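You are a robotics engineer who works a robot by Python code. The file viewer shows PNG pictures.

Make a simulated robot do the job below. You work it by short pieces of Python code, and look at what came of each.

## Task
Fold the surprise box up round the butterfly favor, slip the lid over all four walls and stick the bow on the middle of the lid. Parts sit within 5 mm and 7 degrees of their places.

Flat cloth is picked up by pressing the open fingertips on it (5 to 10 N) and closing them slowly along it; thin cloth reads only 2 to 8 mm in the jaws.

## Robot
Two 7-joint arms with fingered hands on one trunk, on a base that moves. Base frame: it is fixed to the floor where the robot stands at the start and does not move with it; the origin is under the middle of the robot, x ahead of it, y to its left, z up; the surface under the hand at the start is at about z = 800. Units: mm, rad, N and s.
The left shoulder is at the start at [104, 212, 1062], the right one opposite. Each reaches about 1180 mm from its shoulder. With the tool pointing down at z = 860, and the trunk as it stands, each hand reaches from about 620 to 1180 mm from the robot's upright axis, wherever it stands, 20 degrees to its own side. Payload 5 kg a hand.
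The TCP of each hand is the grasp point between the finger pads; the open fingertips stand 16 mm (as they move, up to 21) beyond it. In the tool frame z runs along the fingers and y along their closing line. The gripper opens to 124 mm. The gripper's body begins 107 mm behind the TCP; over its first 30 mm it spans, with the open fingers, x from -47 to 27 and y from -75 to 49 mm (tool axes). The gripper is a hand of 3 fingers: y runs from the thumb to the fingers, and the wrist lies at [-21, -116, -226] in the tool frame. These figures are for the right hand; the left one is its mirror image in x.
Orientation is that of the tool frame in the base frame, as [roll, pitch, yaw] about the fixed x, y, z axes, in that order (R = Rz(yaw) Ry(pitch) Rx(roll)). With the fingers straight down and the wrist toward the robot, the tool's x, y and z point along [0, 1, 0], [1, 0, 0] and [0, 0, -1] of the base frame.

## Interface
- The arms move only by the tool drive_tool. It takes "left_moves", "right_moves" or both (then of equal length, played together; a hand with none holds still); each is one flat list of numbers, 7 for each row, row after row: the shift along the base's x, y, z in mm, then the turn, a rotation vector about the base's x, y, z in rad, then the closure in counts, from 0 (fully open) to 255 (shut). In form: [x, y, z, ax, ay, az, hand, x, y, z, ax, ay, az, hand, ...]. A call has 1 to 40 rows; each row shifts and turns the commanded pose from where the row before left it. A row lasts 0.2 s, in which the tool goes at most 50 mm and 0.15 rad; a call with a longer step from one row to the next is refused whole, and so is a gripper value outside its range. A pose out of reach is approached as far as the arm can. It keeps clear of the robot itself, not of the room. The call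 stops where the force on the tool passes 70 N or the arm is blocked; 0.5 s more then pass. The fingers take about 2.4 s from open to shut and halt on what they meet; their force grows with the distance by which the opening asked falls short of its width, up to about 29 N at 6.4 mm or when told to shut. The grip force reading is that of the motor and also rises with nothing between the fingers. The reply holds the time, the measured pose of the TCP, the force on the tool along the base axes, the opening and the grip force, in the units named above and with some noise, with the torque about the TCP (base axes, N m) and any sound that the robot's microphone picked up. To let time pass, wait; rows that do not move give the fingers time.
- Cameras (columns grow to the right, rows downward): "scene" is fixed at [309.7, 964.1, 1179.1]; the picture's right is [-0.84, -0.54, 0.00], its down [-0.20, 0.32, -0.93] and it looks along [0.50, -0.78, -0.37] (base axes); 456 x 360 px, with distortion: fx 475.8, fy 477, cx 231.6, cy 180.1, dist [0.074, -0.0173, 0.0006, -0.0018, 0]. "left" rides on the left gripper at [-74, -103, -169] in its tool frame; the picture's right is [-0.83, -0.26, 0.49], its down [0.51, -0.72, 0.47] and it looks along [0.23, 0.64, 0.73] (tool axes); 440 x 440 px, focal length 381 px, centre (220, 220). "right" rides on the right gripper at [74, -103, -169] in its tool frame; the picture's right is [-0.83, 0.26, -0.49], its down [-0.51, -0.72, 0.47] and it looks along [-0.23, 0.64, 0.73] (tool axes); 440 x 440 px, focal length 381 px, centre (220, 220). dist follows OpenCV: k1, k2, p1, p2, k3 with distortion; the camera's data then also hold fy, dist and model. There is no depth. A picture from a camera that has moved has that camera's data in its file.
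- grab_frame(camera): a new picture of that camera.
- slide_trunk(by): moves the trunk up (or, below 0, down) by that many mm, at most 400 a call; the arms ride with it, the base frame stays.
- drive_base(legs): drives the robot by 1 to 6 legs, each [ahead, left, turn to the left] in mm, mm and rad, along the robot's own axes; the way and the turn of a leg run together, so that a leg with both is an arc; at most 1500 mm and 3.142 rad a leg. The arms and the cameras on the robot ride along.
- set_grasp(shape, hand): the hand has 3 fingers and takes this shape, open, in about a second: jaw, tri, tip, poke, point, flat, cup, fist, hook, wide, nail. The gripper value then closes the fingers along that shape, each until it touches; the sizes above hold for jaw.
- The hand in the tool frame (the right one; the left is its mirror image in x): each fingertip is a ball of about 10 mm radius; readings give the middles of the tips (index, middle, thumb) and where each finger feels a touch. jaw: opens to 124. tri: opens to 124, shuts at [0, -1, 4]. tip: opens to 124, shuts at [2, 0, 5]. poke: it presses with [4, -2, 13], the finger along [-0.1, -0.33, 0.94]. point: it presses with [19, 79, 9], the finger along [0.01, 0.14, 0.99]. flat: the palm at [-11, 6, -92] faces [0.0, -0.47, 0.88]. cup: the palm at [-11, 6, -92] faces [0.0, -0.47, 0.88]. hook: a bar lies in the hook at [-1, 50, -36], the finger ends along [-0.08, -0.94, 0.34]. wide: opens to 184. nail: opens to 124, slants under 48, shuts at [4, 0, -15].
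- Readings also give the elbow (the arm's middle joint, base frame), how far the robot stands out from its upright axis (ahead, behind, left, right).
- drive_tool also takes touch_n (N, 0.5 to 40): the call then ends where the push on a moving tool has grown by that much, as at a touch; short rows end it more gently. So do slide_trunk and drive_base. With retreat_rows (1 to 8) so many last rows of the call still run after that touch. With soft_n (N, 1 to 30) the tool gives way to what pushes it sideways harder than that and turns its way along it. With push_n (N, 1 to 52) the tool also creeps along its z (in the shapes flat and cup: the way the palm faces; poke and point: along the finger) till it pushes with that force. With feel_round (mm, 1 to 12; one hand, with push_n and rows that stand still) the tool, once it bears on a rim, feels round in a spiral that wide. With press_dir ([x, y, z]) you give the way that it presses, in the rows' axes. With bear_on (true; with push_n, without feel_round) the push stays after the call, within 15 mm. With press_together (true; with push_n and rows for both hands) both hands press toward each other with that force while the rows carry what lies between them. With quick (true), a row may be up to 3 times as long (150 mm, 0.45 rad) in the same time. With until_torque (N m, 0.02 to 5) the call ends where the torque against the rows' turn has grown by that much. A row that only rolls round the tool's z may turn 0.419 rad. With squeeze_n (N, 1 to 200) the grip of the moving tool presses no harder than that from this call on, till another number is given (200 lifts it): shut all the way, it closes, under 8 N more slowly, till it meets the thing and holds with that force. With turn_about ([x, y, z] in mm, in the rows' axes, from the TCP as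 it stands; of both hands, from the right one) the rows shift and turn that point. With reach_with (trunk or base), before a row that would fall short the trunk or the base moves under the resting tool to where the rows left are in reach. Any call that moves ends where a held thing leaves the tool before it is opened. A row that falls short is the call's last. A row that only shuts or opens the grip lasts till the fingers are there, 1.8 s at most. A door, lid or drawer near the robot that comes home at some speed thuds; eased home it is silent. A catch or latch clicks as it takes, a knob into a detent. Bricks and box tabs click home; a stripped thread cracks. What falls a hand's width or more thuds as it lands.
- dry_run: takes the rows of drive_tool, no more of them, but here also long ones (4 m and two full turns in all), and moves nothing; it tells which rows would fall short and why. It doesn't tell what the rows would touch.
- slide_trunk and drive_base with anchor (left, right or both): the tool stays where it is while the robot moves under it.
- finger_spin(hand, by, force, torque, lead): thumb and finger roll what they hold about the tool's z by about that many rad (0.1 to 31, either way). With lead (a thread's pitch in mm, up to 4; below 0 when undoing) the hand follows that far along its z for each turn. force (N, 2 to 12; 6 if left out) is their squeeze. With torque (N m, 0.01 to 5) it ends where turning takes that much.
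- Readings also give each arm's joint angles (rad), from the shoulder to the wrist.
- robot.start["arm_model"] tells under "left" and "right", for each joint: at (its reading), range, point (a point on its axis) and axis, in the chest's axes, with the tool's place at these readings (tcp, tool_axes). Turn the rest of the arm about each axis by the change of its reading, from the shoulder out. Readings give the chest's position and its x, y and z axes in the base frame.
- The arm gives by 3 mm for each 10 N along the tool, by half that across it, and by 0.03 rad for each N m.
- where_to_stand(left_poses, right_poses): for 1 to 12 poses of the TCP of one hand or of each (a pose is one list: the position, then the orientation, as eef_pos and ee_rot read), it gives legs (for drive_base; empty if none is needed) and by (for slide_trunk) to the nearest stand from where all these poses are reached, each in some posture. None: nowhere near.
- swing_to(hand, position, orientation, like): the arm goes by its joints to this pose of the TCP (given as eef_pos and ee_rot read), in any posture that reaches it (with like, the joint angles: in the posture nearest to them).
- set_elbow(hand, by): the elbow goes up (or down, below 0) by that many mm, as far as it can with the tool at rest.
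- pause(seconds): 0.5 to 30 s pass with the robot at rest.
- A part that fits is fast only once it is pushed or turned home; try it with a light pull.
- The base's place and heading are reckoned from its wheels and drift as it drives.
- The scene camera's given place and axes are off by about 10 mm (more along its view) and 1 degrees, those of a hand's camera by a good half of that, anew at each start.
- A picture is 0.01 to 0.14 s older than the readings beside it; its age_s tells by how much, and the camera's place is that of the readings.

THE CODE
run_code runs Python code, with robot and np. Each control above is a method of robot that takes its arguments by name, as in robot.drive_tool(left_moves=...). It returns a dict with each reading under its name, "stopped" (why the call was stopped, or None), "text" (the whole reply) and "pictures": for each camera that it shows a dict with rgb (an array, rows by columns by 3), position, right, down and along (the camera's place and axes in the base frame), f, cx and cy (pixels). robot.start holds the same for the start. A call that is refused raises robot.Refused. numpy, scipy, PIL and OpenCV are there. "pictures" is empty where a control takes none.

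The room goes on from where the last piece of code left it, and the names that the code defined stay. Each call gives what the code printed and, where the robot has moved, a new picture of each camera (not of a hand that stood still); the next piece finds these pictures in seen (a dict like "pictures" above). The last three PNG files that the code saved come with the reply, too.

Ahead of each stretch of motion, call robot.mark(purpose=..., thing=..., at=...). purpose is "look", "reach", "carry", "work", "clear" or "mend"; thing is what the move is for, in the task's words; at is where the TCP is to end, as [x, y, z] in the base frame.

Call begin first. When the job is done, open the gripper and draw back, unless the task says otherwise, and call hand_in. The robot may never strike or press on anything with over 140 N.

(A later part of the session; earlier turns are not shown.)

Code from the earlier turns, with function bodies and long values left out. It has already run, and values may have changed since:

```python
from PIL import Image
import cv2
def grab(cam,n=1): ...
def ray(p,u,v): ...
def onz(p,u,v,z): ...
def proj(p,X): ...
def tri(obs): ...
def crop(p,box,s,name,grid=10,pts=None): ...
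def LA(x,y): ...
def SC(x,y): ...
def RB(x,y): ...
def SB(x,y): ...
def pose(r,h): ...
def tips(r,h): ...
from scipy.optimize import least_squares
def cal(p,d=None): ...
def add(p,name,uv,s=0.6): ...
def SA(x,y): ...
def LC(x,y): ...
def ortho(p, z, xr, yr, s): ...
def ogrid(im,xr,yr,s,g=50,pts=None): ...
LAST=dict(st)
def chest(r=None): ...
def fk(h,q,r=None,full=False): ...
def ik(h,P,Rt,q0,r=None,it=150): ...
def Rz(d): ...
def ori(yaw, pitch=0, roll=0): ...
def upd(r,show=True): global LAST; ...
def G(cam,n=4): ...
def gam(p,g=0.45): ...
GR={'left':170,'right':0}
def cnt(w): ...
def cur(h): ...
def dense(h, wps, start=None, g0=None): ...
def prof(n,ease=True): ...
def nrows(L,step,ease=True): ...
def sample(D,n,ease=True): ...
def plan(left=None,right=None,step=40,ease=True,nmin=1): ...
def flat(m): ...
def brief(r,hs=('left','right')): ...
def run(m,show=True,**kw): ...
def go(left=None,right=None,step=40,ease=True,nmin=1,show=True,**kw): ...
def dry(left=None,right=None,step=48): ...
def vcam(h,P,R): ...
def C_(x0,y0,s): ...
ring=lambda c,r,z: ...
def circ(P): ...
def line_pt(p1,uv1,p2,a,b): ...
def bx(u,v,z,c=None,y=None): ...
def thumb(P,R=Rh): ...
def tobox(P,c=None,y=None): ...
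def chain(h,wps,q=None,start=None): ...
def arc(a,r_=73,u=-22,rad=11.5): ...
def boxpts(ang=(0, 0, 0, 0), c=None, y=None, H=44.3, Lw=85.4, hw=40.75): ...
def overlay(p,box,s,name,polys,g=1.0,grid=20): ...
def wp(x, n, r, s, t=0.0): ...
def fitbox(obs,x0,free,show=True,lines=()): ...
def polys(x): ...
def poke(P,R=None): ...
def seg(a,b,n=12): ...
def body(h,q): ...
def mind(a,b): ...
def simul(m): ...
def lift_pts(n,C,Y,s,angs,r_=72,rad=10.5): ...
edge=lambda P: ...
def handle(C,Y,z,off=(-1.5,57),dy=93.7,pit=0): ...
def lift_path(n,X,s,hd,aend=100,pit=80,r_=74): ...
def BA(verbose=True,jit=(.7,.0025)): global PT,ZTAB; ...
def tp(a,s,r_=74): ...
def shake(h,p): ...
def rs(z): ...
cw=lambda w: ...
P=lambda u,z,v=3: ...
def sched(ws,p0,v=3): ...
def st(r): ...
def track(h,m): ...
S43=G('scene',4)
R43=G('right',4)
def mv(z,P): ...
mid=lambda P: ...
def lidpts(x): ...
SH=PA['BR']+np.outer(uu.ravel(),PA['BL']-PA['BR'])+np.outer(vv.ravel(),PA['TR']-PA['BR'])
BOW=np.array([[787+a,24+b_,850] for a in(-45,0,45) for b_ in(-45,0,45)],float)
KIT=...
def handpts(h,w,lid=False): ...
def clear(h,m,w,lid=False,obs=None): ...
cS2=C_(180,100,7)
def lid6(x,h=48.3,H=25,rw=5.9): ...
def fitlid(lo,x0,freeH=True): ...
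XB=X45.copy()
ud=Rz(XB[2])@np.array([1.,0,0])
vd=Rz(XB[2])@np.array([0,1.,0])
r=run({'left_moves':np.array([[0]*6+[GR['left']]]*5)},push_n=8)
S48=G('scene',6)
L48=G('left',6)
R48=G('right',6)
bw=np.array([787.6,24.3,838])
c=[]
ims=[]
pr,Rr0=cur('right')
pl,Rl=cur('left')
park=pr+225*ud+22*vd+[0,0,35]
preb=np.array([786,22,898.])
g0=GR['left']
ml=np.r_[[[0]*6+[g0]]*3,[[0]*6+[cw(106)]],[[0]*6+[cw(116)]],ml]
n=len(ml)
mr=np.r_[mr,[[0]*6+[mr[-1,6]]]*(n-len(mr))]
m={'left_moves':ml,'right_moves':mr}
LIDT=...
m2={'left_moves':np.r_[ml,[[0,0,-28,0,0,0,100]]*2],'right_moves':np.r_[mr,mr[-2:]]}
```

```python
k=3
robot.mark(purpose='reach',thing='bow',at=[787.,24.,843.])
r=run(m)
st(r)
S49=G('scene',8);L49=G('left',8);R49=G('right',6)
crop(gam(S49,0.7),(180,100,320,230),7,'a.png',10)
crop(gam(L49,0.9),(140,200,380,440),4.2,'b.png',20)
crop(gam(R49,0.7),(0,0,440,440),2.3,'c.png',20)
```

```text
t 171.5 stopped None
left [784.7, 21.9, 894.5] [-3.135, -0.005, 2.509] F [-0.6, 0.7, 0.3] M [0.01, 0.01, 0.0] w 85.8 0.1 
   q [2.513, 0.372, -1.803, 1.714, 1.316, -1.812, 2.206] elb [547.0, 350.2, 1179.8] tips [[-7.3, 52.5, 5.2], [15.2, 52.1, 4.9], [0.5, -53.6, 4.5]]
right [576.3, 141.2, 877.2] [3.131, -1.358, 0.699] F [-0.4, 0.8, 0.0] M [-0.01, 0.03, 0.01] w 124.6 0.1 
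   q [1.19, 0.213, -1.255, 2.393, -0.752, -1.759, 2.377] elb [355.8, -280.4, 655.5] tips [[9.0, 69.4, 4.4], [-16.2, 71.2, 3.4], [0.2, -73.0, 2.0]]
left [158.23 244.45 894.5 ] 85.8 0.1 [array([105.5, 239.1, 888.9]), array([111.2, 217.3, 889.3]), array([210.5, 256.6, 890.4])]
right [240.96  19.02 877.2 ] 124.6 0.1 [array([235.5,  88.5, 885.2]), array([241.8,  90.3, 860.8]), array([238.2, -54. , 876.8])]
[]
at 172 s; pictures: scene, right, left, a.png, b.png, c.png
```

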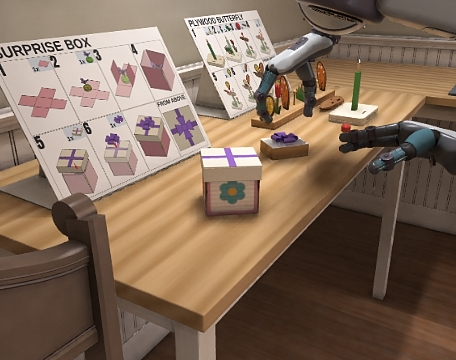

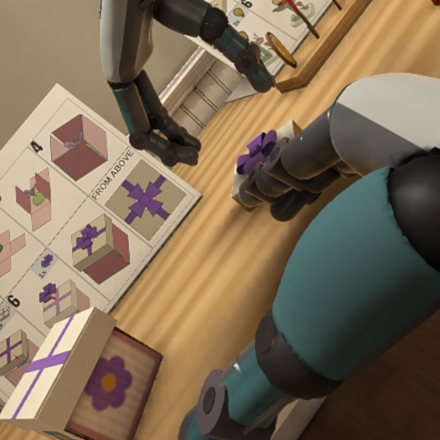

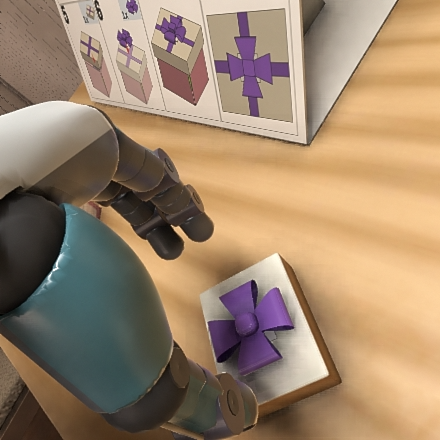

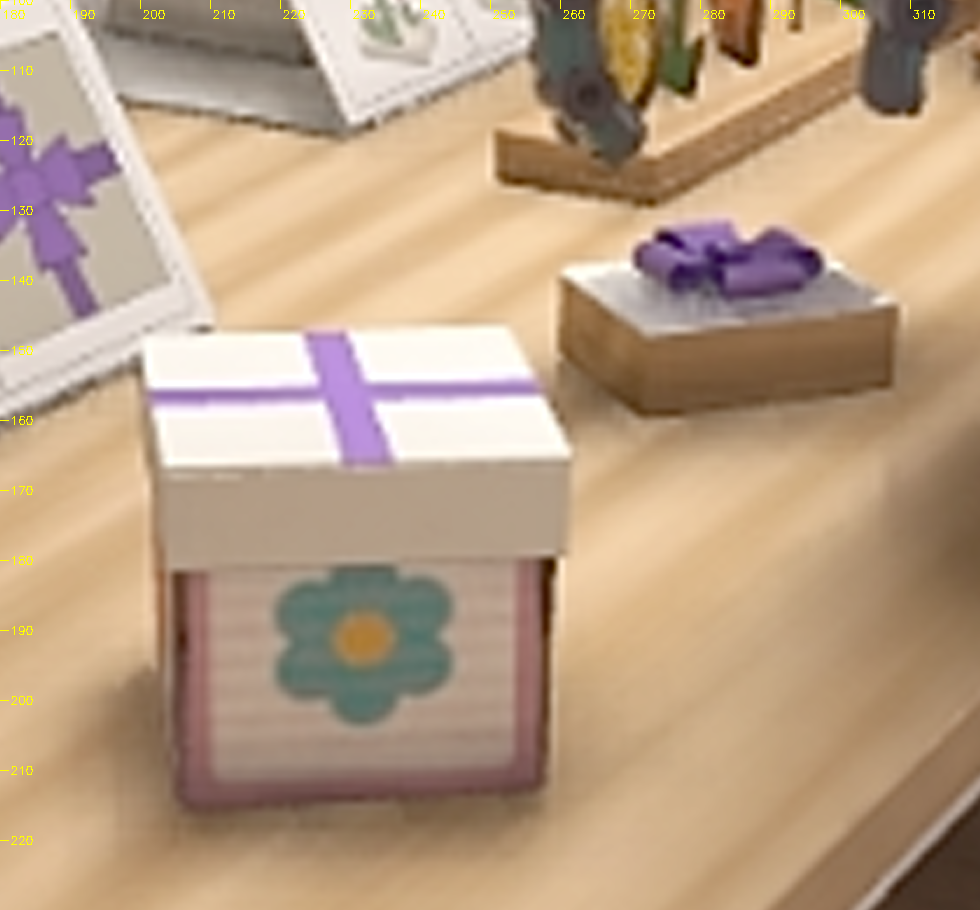

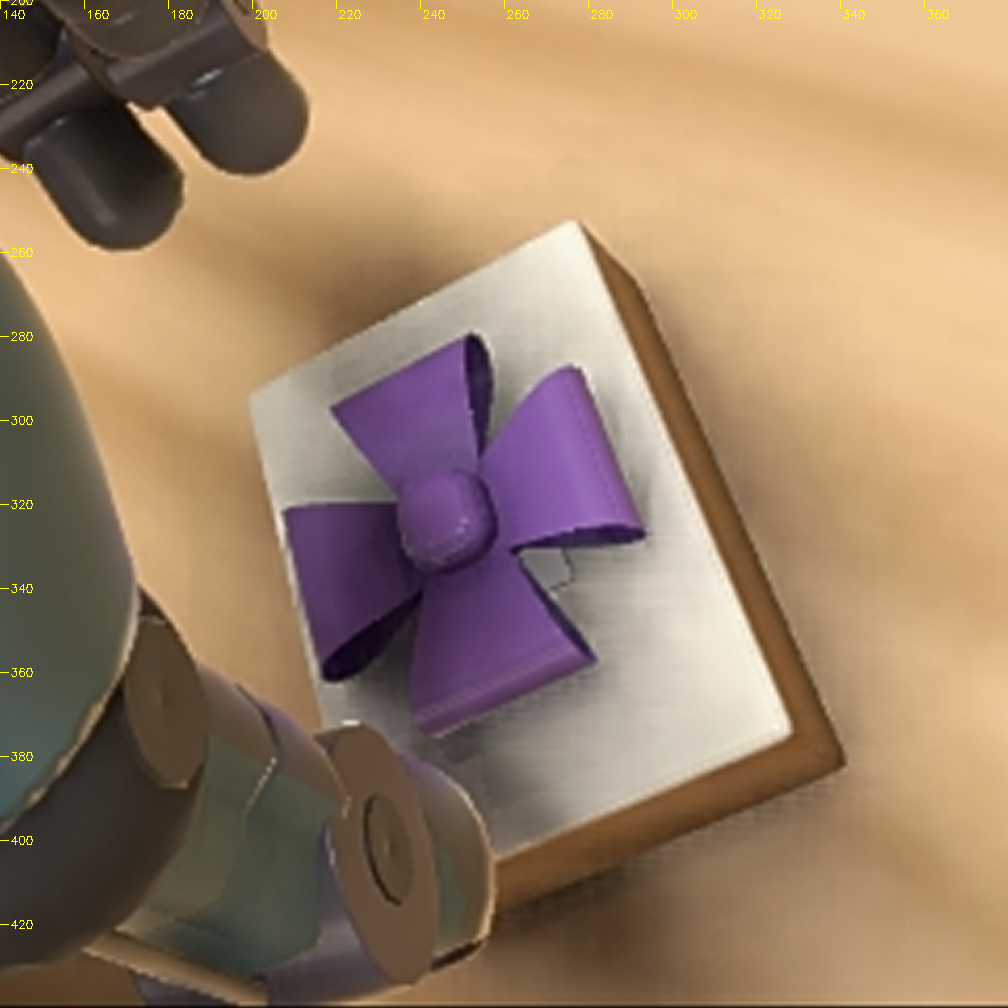

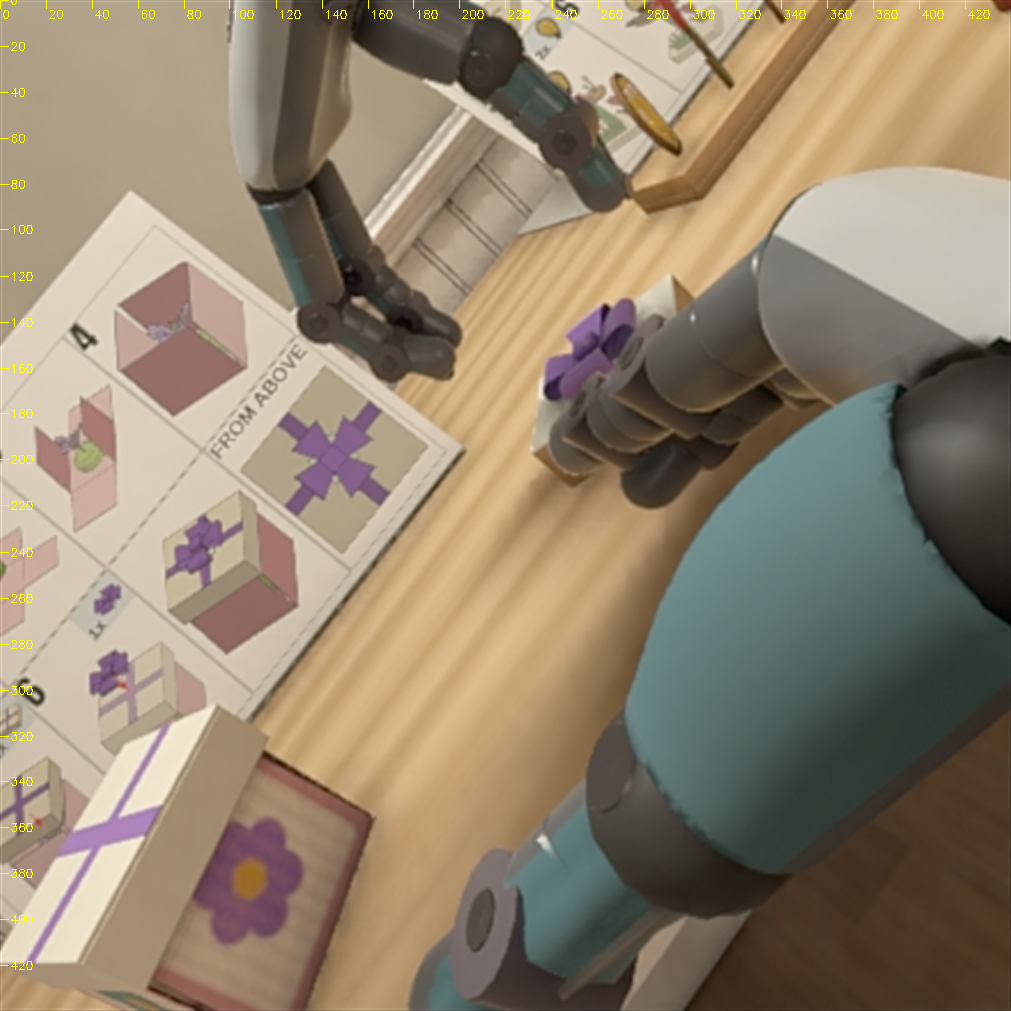

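```python
c=C_(140,200,4.2);c16=C_(255,122,16);cl=cal(L49);cs=cal(S49)
def blk(x):
    cx,cy,yaw,a,b_,H=x
    q={'FL':(a,b_,H),'FR':(a,-b_,H),'NR':(-a,-b_,H),'NL':(-a,b_,H),'NRb':(-a,-b_,0),'FLb':(a,b_,0),'NLb':(-a,b_,0),'FRb':(a,-b_,0)}
    return {k:Rz(yaw)@np.array(v,float)+[cx,cy,800] for k,v in q.items()}
ob=[(cl,'FR',c(575,218)),(cl,'NR',c(792,730)),(cl,'FL',c(249,396)),(cl,'NRb',c(846,764)),(cl,'FRb',c(640,280)),(cs,'FR',cS2(559,268)),(cs,'FL',cS2(646,335)),(cs,'NL',cS2(899,304)),(cs,'FLb',cS2(648,415)),(cs,'NLb',cS2(893,382))]
s=least_squares(lambda x:np.concatenate([proj(p,blk(x)[k])[0]-np.array(v) for p,k,v in ob]),[790,25,54,40,35,28]);print('block',s.x,s.fun.round(1));XK=s.x
# loop rolls: rays tangent to cylinders
sil=[(cl,0,c(345,401)),(cl,0,c(460,339)),(cl,3,c(585,378)),(cl,3,c(641,525)),(cl,2,c(432,733)),(cl,2,c(592,664)),(cl,1,c(286,515)),(cl,1,c(320,668)),
(cs,1,c16(460,328)),(cs,1,c16(635,313)),(cs,3,c16(330,164)),(cs,3,c16(465,151)),(cs,0,c16(247,235)),(cs,2,c16(683,245))]
def fbow(sil,x):
    cx,cy,zc,yaw,rho,rr=x[:6];out=[]
    for p,k,uv in sil:
        o,d=ray(p,*uv);R=Rz(yaw+90*k);a=R@np.array([rho,0,0])+[cx,cy,zc];ax=R[:,1];n=np.cross(d,ax);n/=np.linalg.norm(n)
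        out.append((abs((a-o)@n)-rr)*(1 if p['cam']!='scene' else 0.5))
    return np.array(out)
s=least_squares(lambda x:fbow(sil,x),[787,24,838,54,22,5.5]);print('bow',s.x,s.fun.round(1));XW=s.x
print('knot at z',[ (z,onz(cl,*c(447,520),z).round(1)) for z in(836,840,844)])
pts=[Rz(XW[3]+90*k)@np.array([XW[4]+XW[5]*np.cos(t),sg*14,XW[5]*np.sin(t)])+XW[:3] for k in range(4) for sg in(-1,1) for t in np.linspace(-2,2,7)]
crop(gam(L49,0.9),(180,240,340,400),6,'b.png',20,proj(cl,np.array(pts)))
crop(gam(S43,0.8),(255,122,315,162),16,'a.png',10,proj(cs,np.array(pts)))
cR3=C_(0,0,2.3)
lo=[(S49,'FL',cS2(162,466)),(S49,'NL',cS2(571,454)),(S49,'FLb',cS2(169,573)),(S49,'NLb',cS2(567,553)),(S49,'NR',cS2(506,327)),(S49,'FR',cS2(140,336)),
(R49,'NR',cR3(218,705)),(R49,'NRb',cR3(268,738)),(R49,'NL',cR3(79,962)),(R49,'NLb',cR3(140,1002))]
YL=fitlid(lo,[748,312,863,40,0,0,48.3,25])
```

```text
block [787.44  24.61  52.69  44.2   34.33  28.73] [ 0.4  0.1 -0.1 -0.  -0.  -0.4  0.4 -0.2 -0.6  0.4  0.5  0.3  0.2 -0.1
  0.1 -0.2 -0.5  0.8  0.1  0.7]
bow [787.28  24.58 838.07  51.68  23.07   4.51] [-0.2  0.3 -0.1  0.1  0.1  0.1  0.  -0.  -0.1  0.3  0.4  0.2 -0.4 -0.9]
knot at z [(836, array([787.1,  27.2, 836. ])), (840, array([787.1,  24.8, 840. ])), (844, array([787.2,  22.4, 844. ]))]
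lid [748.06 312.55 863.31  40.11   1.02  -1.48  48.38  25.06] [ 0.3  0.3  0.5  0.6 -0.7 -0.6  0.4  0.6  0.2  0.5 -0.3  0.2 -0.1  0.3
  0.1 -0.  -1.6  0.6  0.6 -3.5  0.1  0. ]
at 172 s; pictures: b.png, a.png
```

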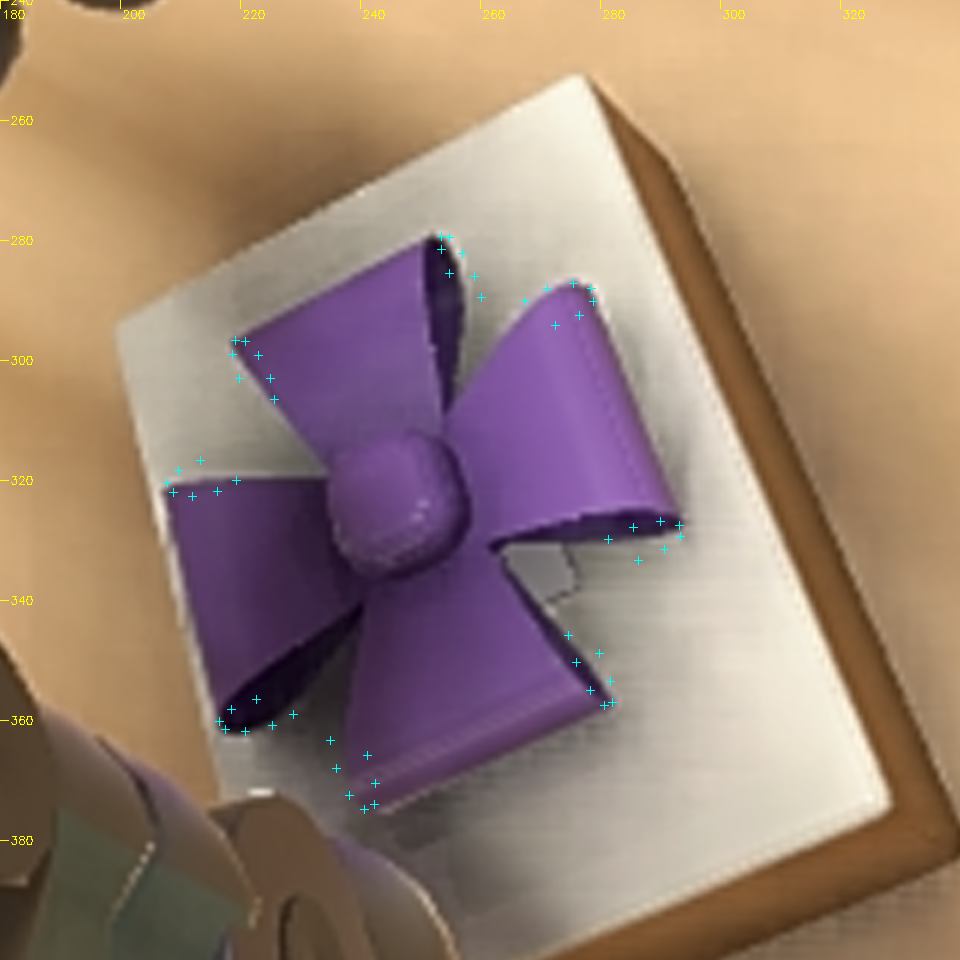

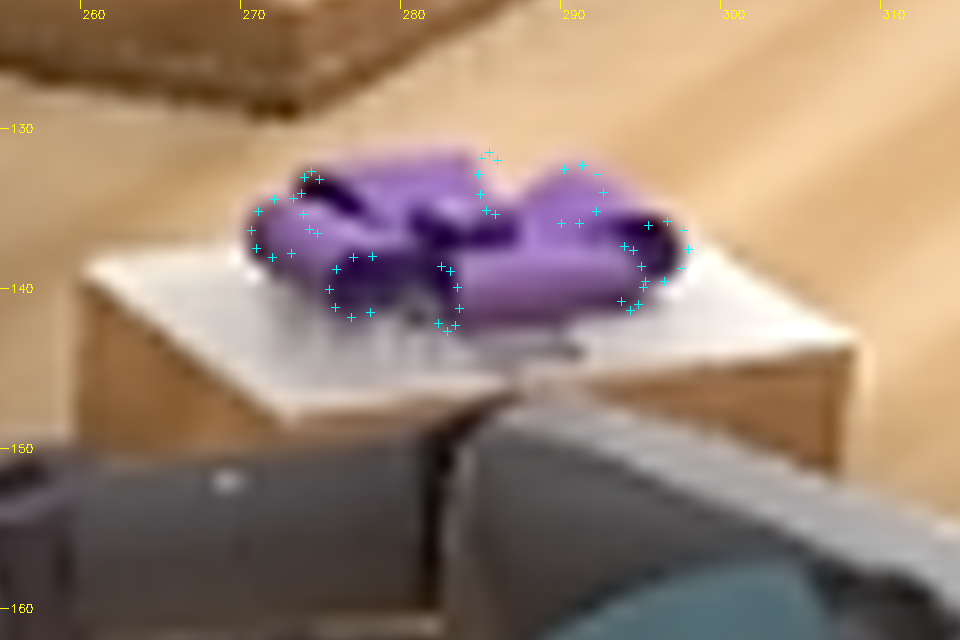

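```python
byw=52.1;Rg=ori(byw)
pg=np.array([XW[0],XW[1],845.3])-3.3*Rg[:,0]
robot.mark(purpose='reach',thing='bow',at=list(map(float,pg)))
m=plan(left=[(pg,Rg,cw(76))],step=16)
Lr=m['left_moves'];Lr[:,6]=cw(76);print(Lr.round(1))
r=run({'left_moves':Lr})
print(cur('left')[0]-pg,tips(LAST,'left'))
S50=G('scene',6);L50=G('left',6)
crop(gam(S50,0.7),(245,95,325,165),12,'a.png',10)
crop(gam(L50,0.9),(100,180,340,420),4.2,'b.png',20)
```

```text
[[  0.3   0.   -3.2   0.   -0.   -0.  149.7]
 [  1.    0.1  -9.7   0.   -0.   -0.  149.7]
 [  1.4   0.2 -12.9   0.   -0.   -0.  149.7]
 [  1.4   0.2 -12.9   0.   -0.   -0.  149.7]
 [  0.8   0.1  -7.8   0.   -0.   -0.  149.7]
 [  0.3   0.   -2.6   0.   -0.   -0.  149.7]]
t 173.2 stopped None
left [790.7, 22.0, 847.0] [3.14, 0.003, 2.48] F [-1.0, -0.4, 0.3] M [0.01, -0.02, 0.01] w 76.2 0.0 
   q [2.459, 0.37, -1.847, 1.721, 1.25, -1.751, 2.22] elb [555.0, 355.3, 1158.2] tips [[-8.0, 46.9, 4.2], [15.2, 47.7, 5.1], [-0.2, -49.3, 4.5]]
[ 0.82 -0.55  1.7 ] [[825.84  54.09 842.9 ]
 [808.03  68.97 841.93]
 [760.58 -17.02 842.42]]
at 173 s; pictures: scene, left, a.png, b.png
```

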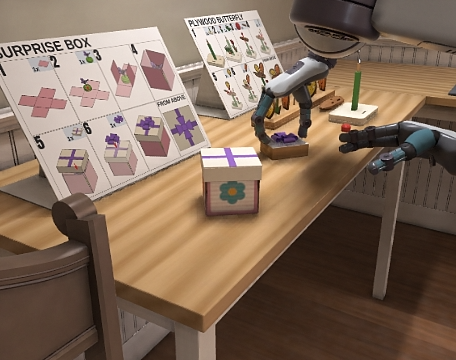

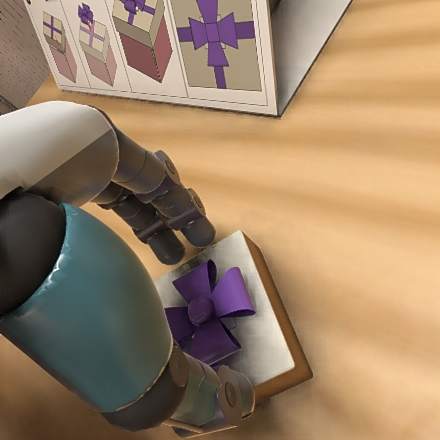

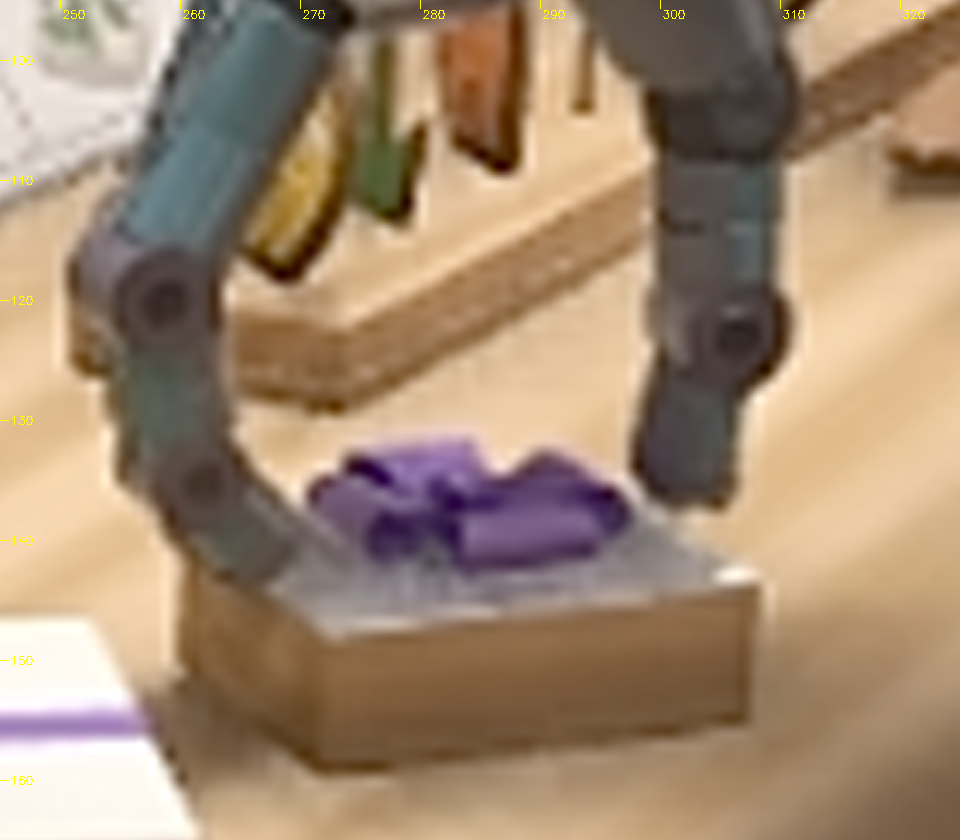

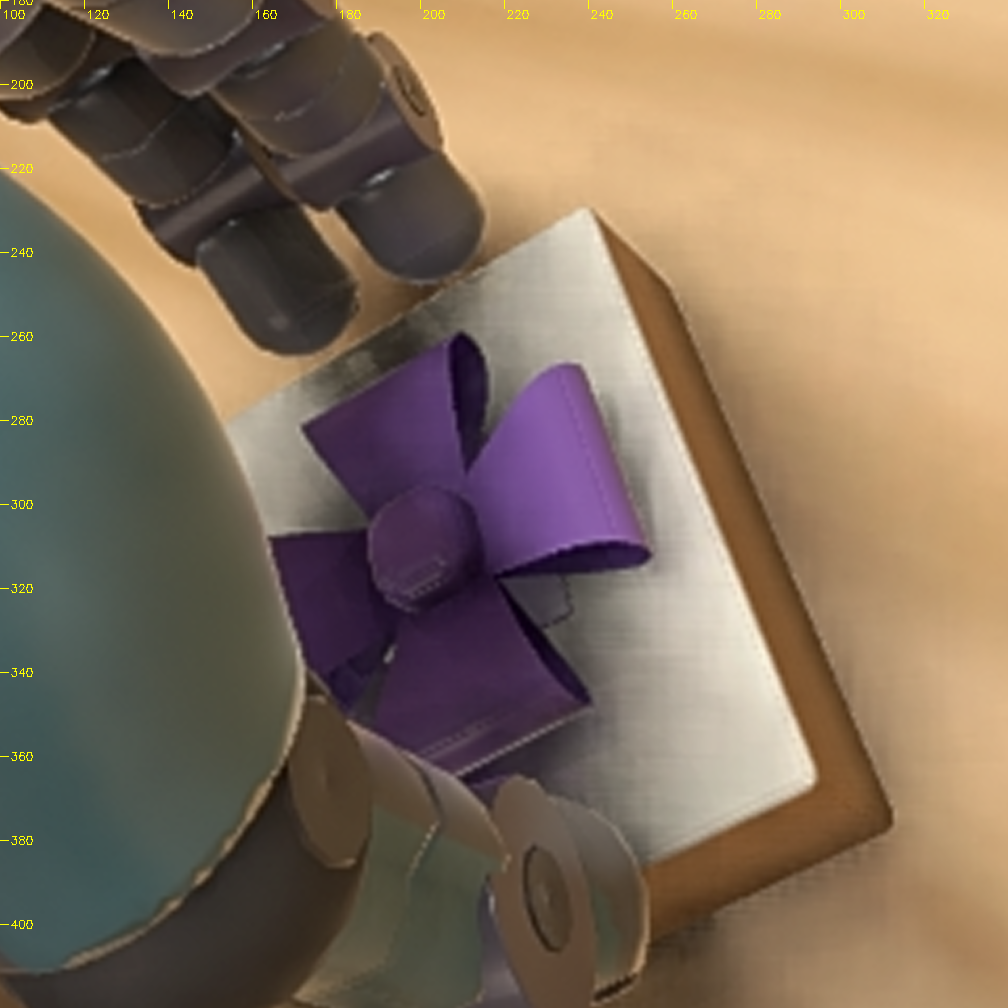

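```python
rows=[[-0.4,0.3,-1.2,0,0,0,cw(68)],[-0.4,0.2,-1.1,0,0,0,cw(60)]]+[[0]*6+[cw(w)] for w in(52,42,42,42)]
r=run({'left_moves':np.array(rows)},squeeze_n=8)
print(cur('left')[0]-pg,tips(LAST,'left'))
S51=G('scene',6);L51=G('left',6)
crop(gam(S51,0.7),(245,95,325,165),12,'a.png',10)
crop(gam(L51,0.8),(100,180,340,420),4.2,'b.png',20)
```

```text
t 175.0 stopped None
left [789.0, 24.2, 846.4] [-3.141, 0.003, 2.482] F [0.4, 0.07, 3.41] M [0.06, -0.1, 0.0] w 54.6 8.2 
   q [2.459, 0.372, -1.847, 1.724, 1.25, -1.751, 2.224] elb [550.9, 355.6, 1160.1] tips [[-7.7, 36.4, 5.1], [15.6, 38.8, 3.8], [0.3, -35.7, 2.9]]
  >> left_touch: [[-9.0, 31.3, 8.9], -, [-1.5, -28.7, 7.8]]
[-0.88  1.65  1.1 ] [[817.4   48.23 841.3 ]
 [800.46  64.41 842.53]
 [766.89  -3.83 843.52]]
at 175 s; pictures: scene, left, a.png, b.png
```

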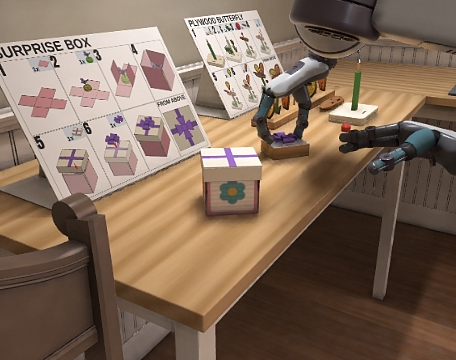

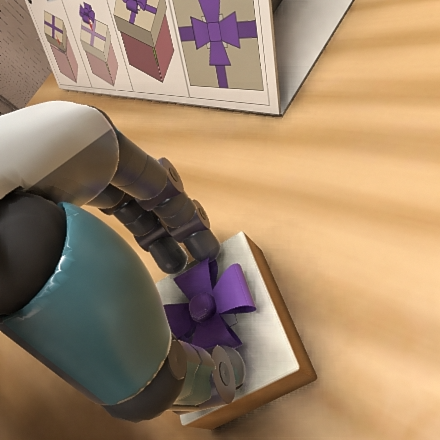

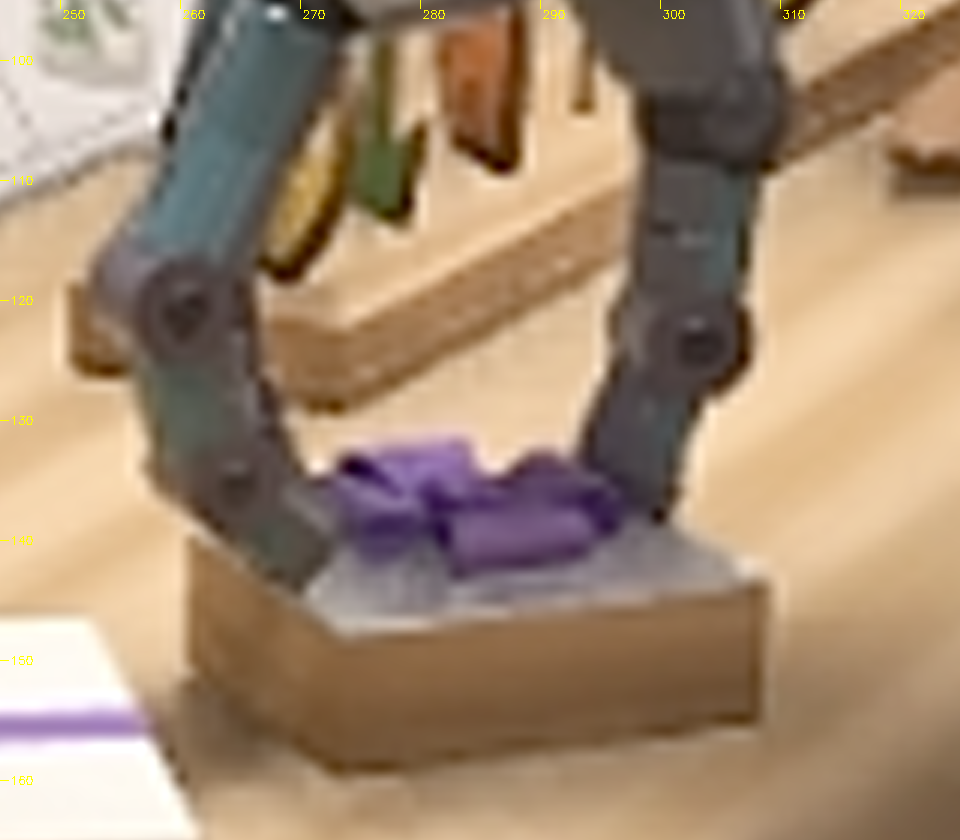

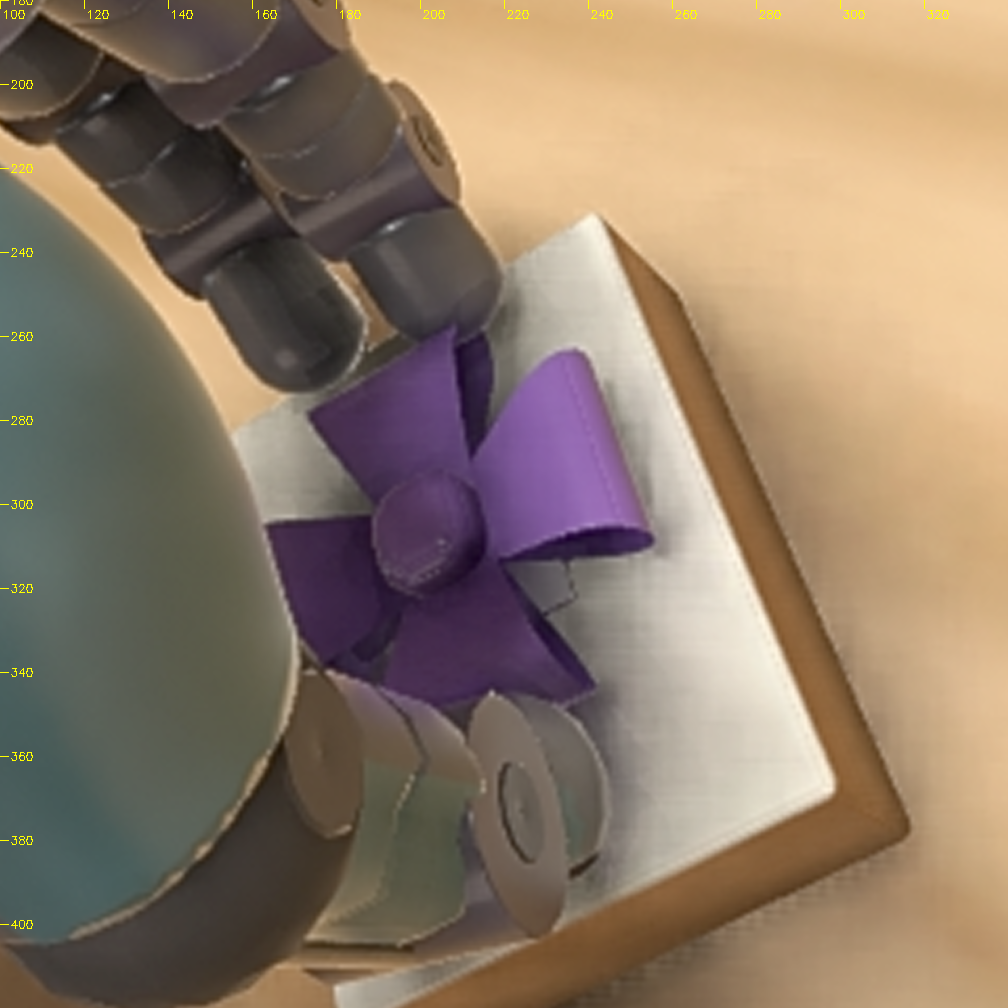

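```python
robot.mark(purpose='carry',thing='bow',at=[748.,312.5,906.])
r=run({'left_moves':np.array([[0,0,dz,0,0,0,GR['left']] for dz in(3,6,8,6)])})
S52=G('scene',6);L52=G('left',6)
crop(gam(S52,0.7),(245,95,325,165),12,'a.png',10)
crop(gam(L52,0.8),(100,180,340,420),4.2,'b.png',20)
```

```text
t 176.3 stopped None
left [787.8, 22.6, 866.4] [3.142, 0.006, 2.48] F [-0.6, -0.4, -0.2] M [0.0, -0.02, 0.0] w 53.0 7.7 
   q [2.477, 0.374, -1.824, 1.723, 1.267, -1.773, 2.206] elb [550.4, 353.7, 1169.7] tips [[-8.9, 35.5, 5.2], [14.8, 36.8, 3.8], [0.3, -35.7, 2.9]]
  >> left_touch: [[-8.9, 28.2, 6.1], [14.7, 28.0, 5.4], [0.2, -26.4, 4.8]]
at 176 s; pictures: scene, left, a.png, b.png
```

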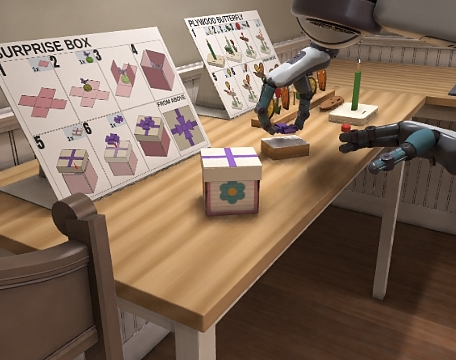

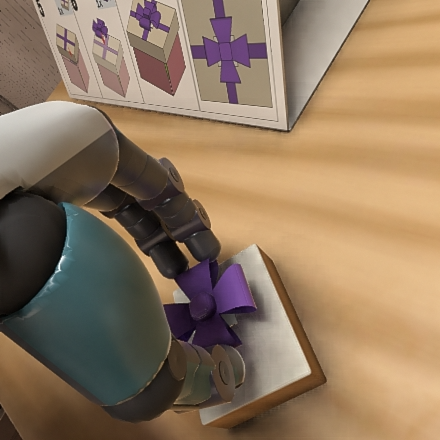

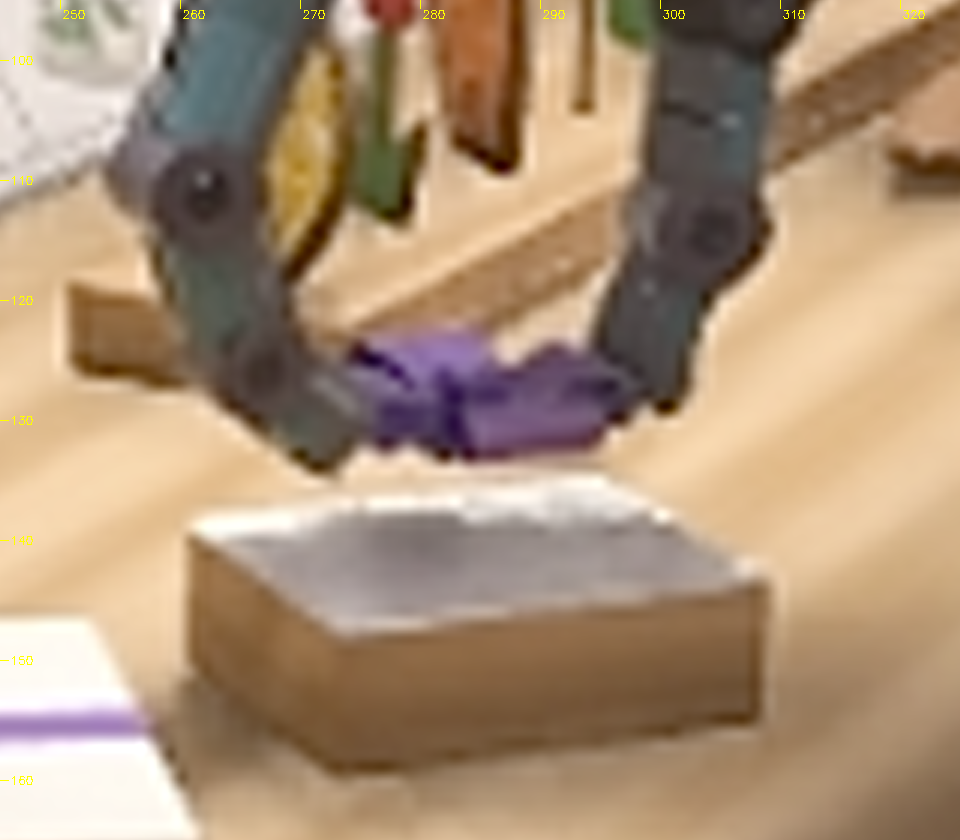

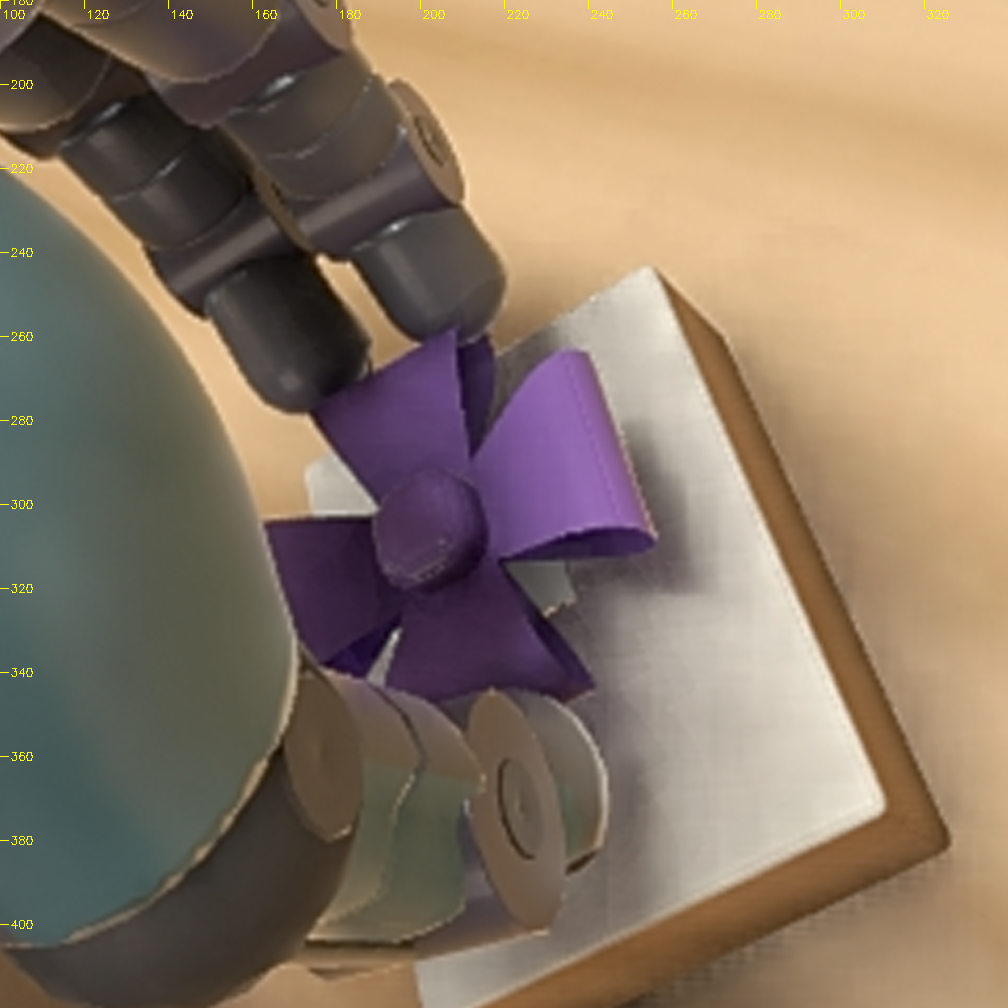

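```python
c=C_(100,180,4.2);cl=cal(L52);pl,Rl=cur('left')
sil=[(cl,0,c(325,402)),(cl,0,c(445,335)),(cl,3,c(590,362)),(cl,3,c(654,528)),(cl,1,c(266,528)),(cl,1,c(296,630))]
zc=pl[2]-17.7+9.35
s=least_squares(lambda x:fbow(sil,[x[0],x[1],zc,x[2],XW[4],XW[5]]),[785,25,52]);print(s.x,s.fun.round(1))
ob=Rl.T@(np.array([s.x[0],s.x[1],zc])-pl);tyaw=np.degrees(np.arctan2(Rl[1,1],Rl[0,1]));print('bow in tool',ob,'rel yaw',s.x[2]-tyaw,'knot',Rl.T@(onz(cl,*c(430,531),zc+2)-pl))
dyaw=s.x[2]-tyaw
Rt=ori(YL[3]-dyaw)
tgt=np.array([YL[0],YL[1],922.])-Rt@[ob[0],ob[1],0]
m=plan(left=[(pl+[-3,14,24],None,None),([772,130,932],ori(47),None),([756,250,936],ori(42),None),(tgt,Rt,None)],step=42)
clear('left',m,55,False,{'sheet':SH,'lid':LIDT});simul(m)
r=run(m)
S53=G('scene',8);L53=G('left',8);R53=G('right',6)
crop(gam(S53,0.8),(180,100,290,200),9,'a.png',10)
crop(gam(L53,0.8),(120,180,360,420),4.2,'b.png',20)
crop(gam(R53,0.8),(0,260,180,440),5,'c.png',20)
```

```text
[787.39  23.46  52.66] [ 0.2 -0.2 -1.3 -0.9 -0.6 -2. ]
bow in tool [0.9  0.43 8.34] rel yaw 0.5633487914641222 knot [2.77 0.49 6.33]
sheet [128, 136, 149, 161, 168, 174, 179, 182, 182, 182]
lid [154, 138, 114, 91, 61, 39, 31, 27, 20, 18]
rows 10 chair [307, 302, 289, 278, 268, 264, 264, 261, 257, 255]
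arms [150, 168, 185, 191, 193, 200, 210, 222, 228, 230]
table L 129 R [99, 99, 99, 99, 99, 99, 99, 99, 99, 99]
t 178.9 stopped None
left [750.9, 309.8, 922.9] [3.141, -0.003, 2.256] F [0.6, -0.5, -0.6] M [0.0, -0.02, 0.01] w 53.2 8.2 
   q [2.628, 1.005, -1.874, 2.018, 1.136, -1.585, 1.672] elb [370.7, 596.0, 1163.0] tips [[-8.9, 35.5, 5.2], [14.8, 36.8, 3.8], [0.3, -35.7, 2.9]]
  >> left_touch: [[-9.3, 28.3, 5.8], [14.9, 27.2, 6.2], [-0.2, -26.8, 4.9]]
at 179 s; pictures: scene, left, a.png, b.png, c.png
```

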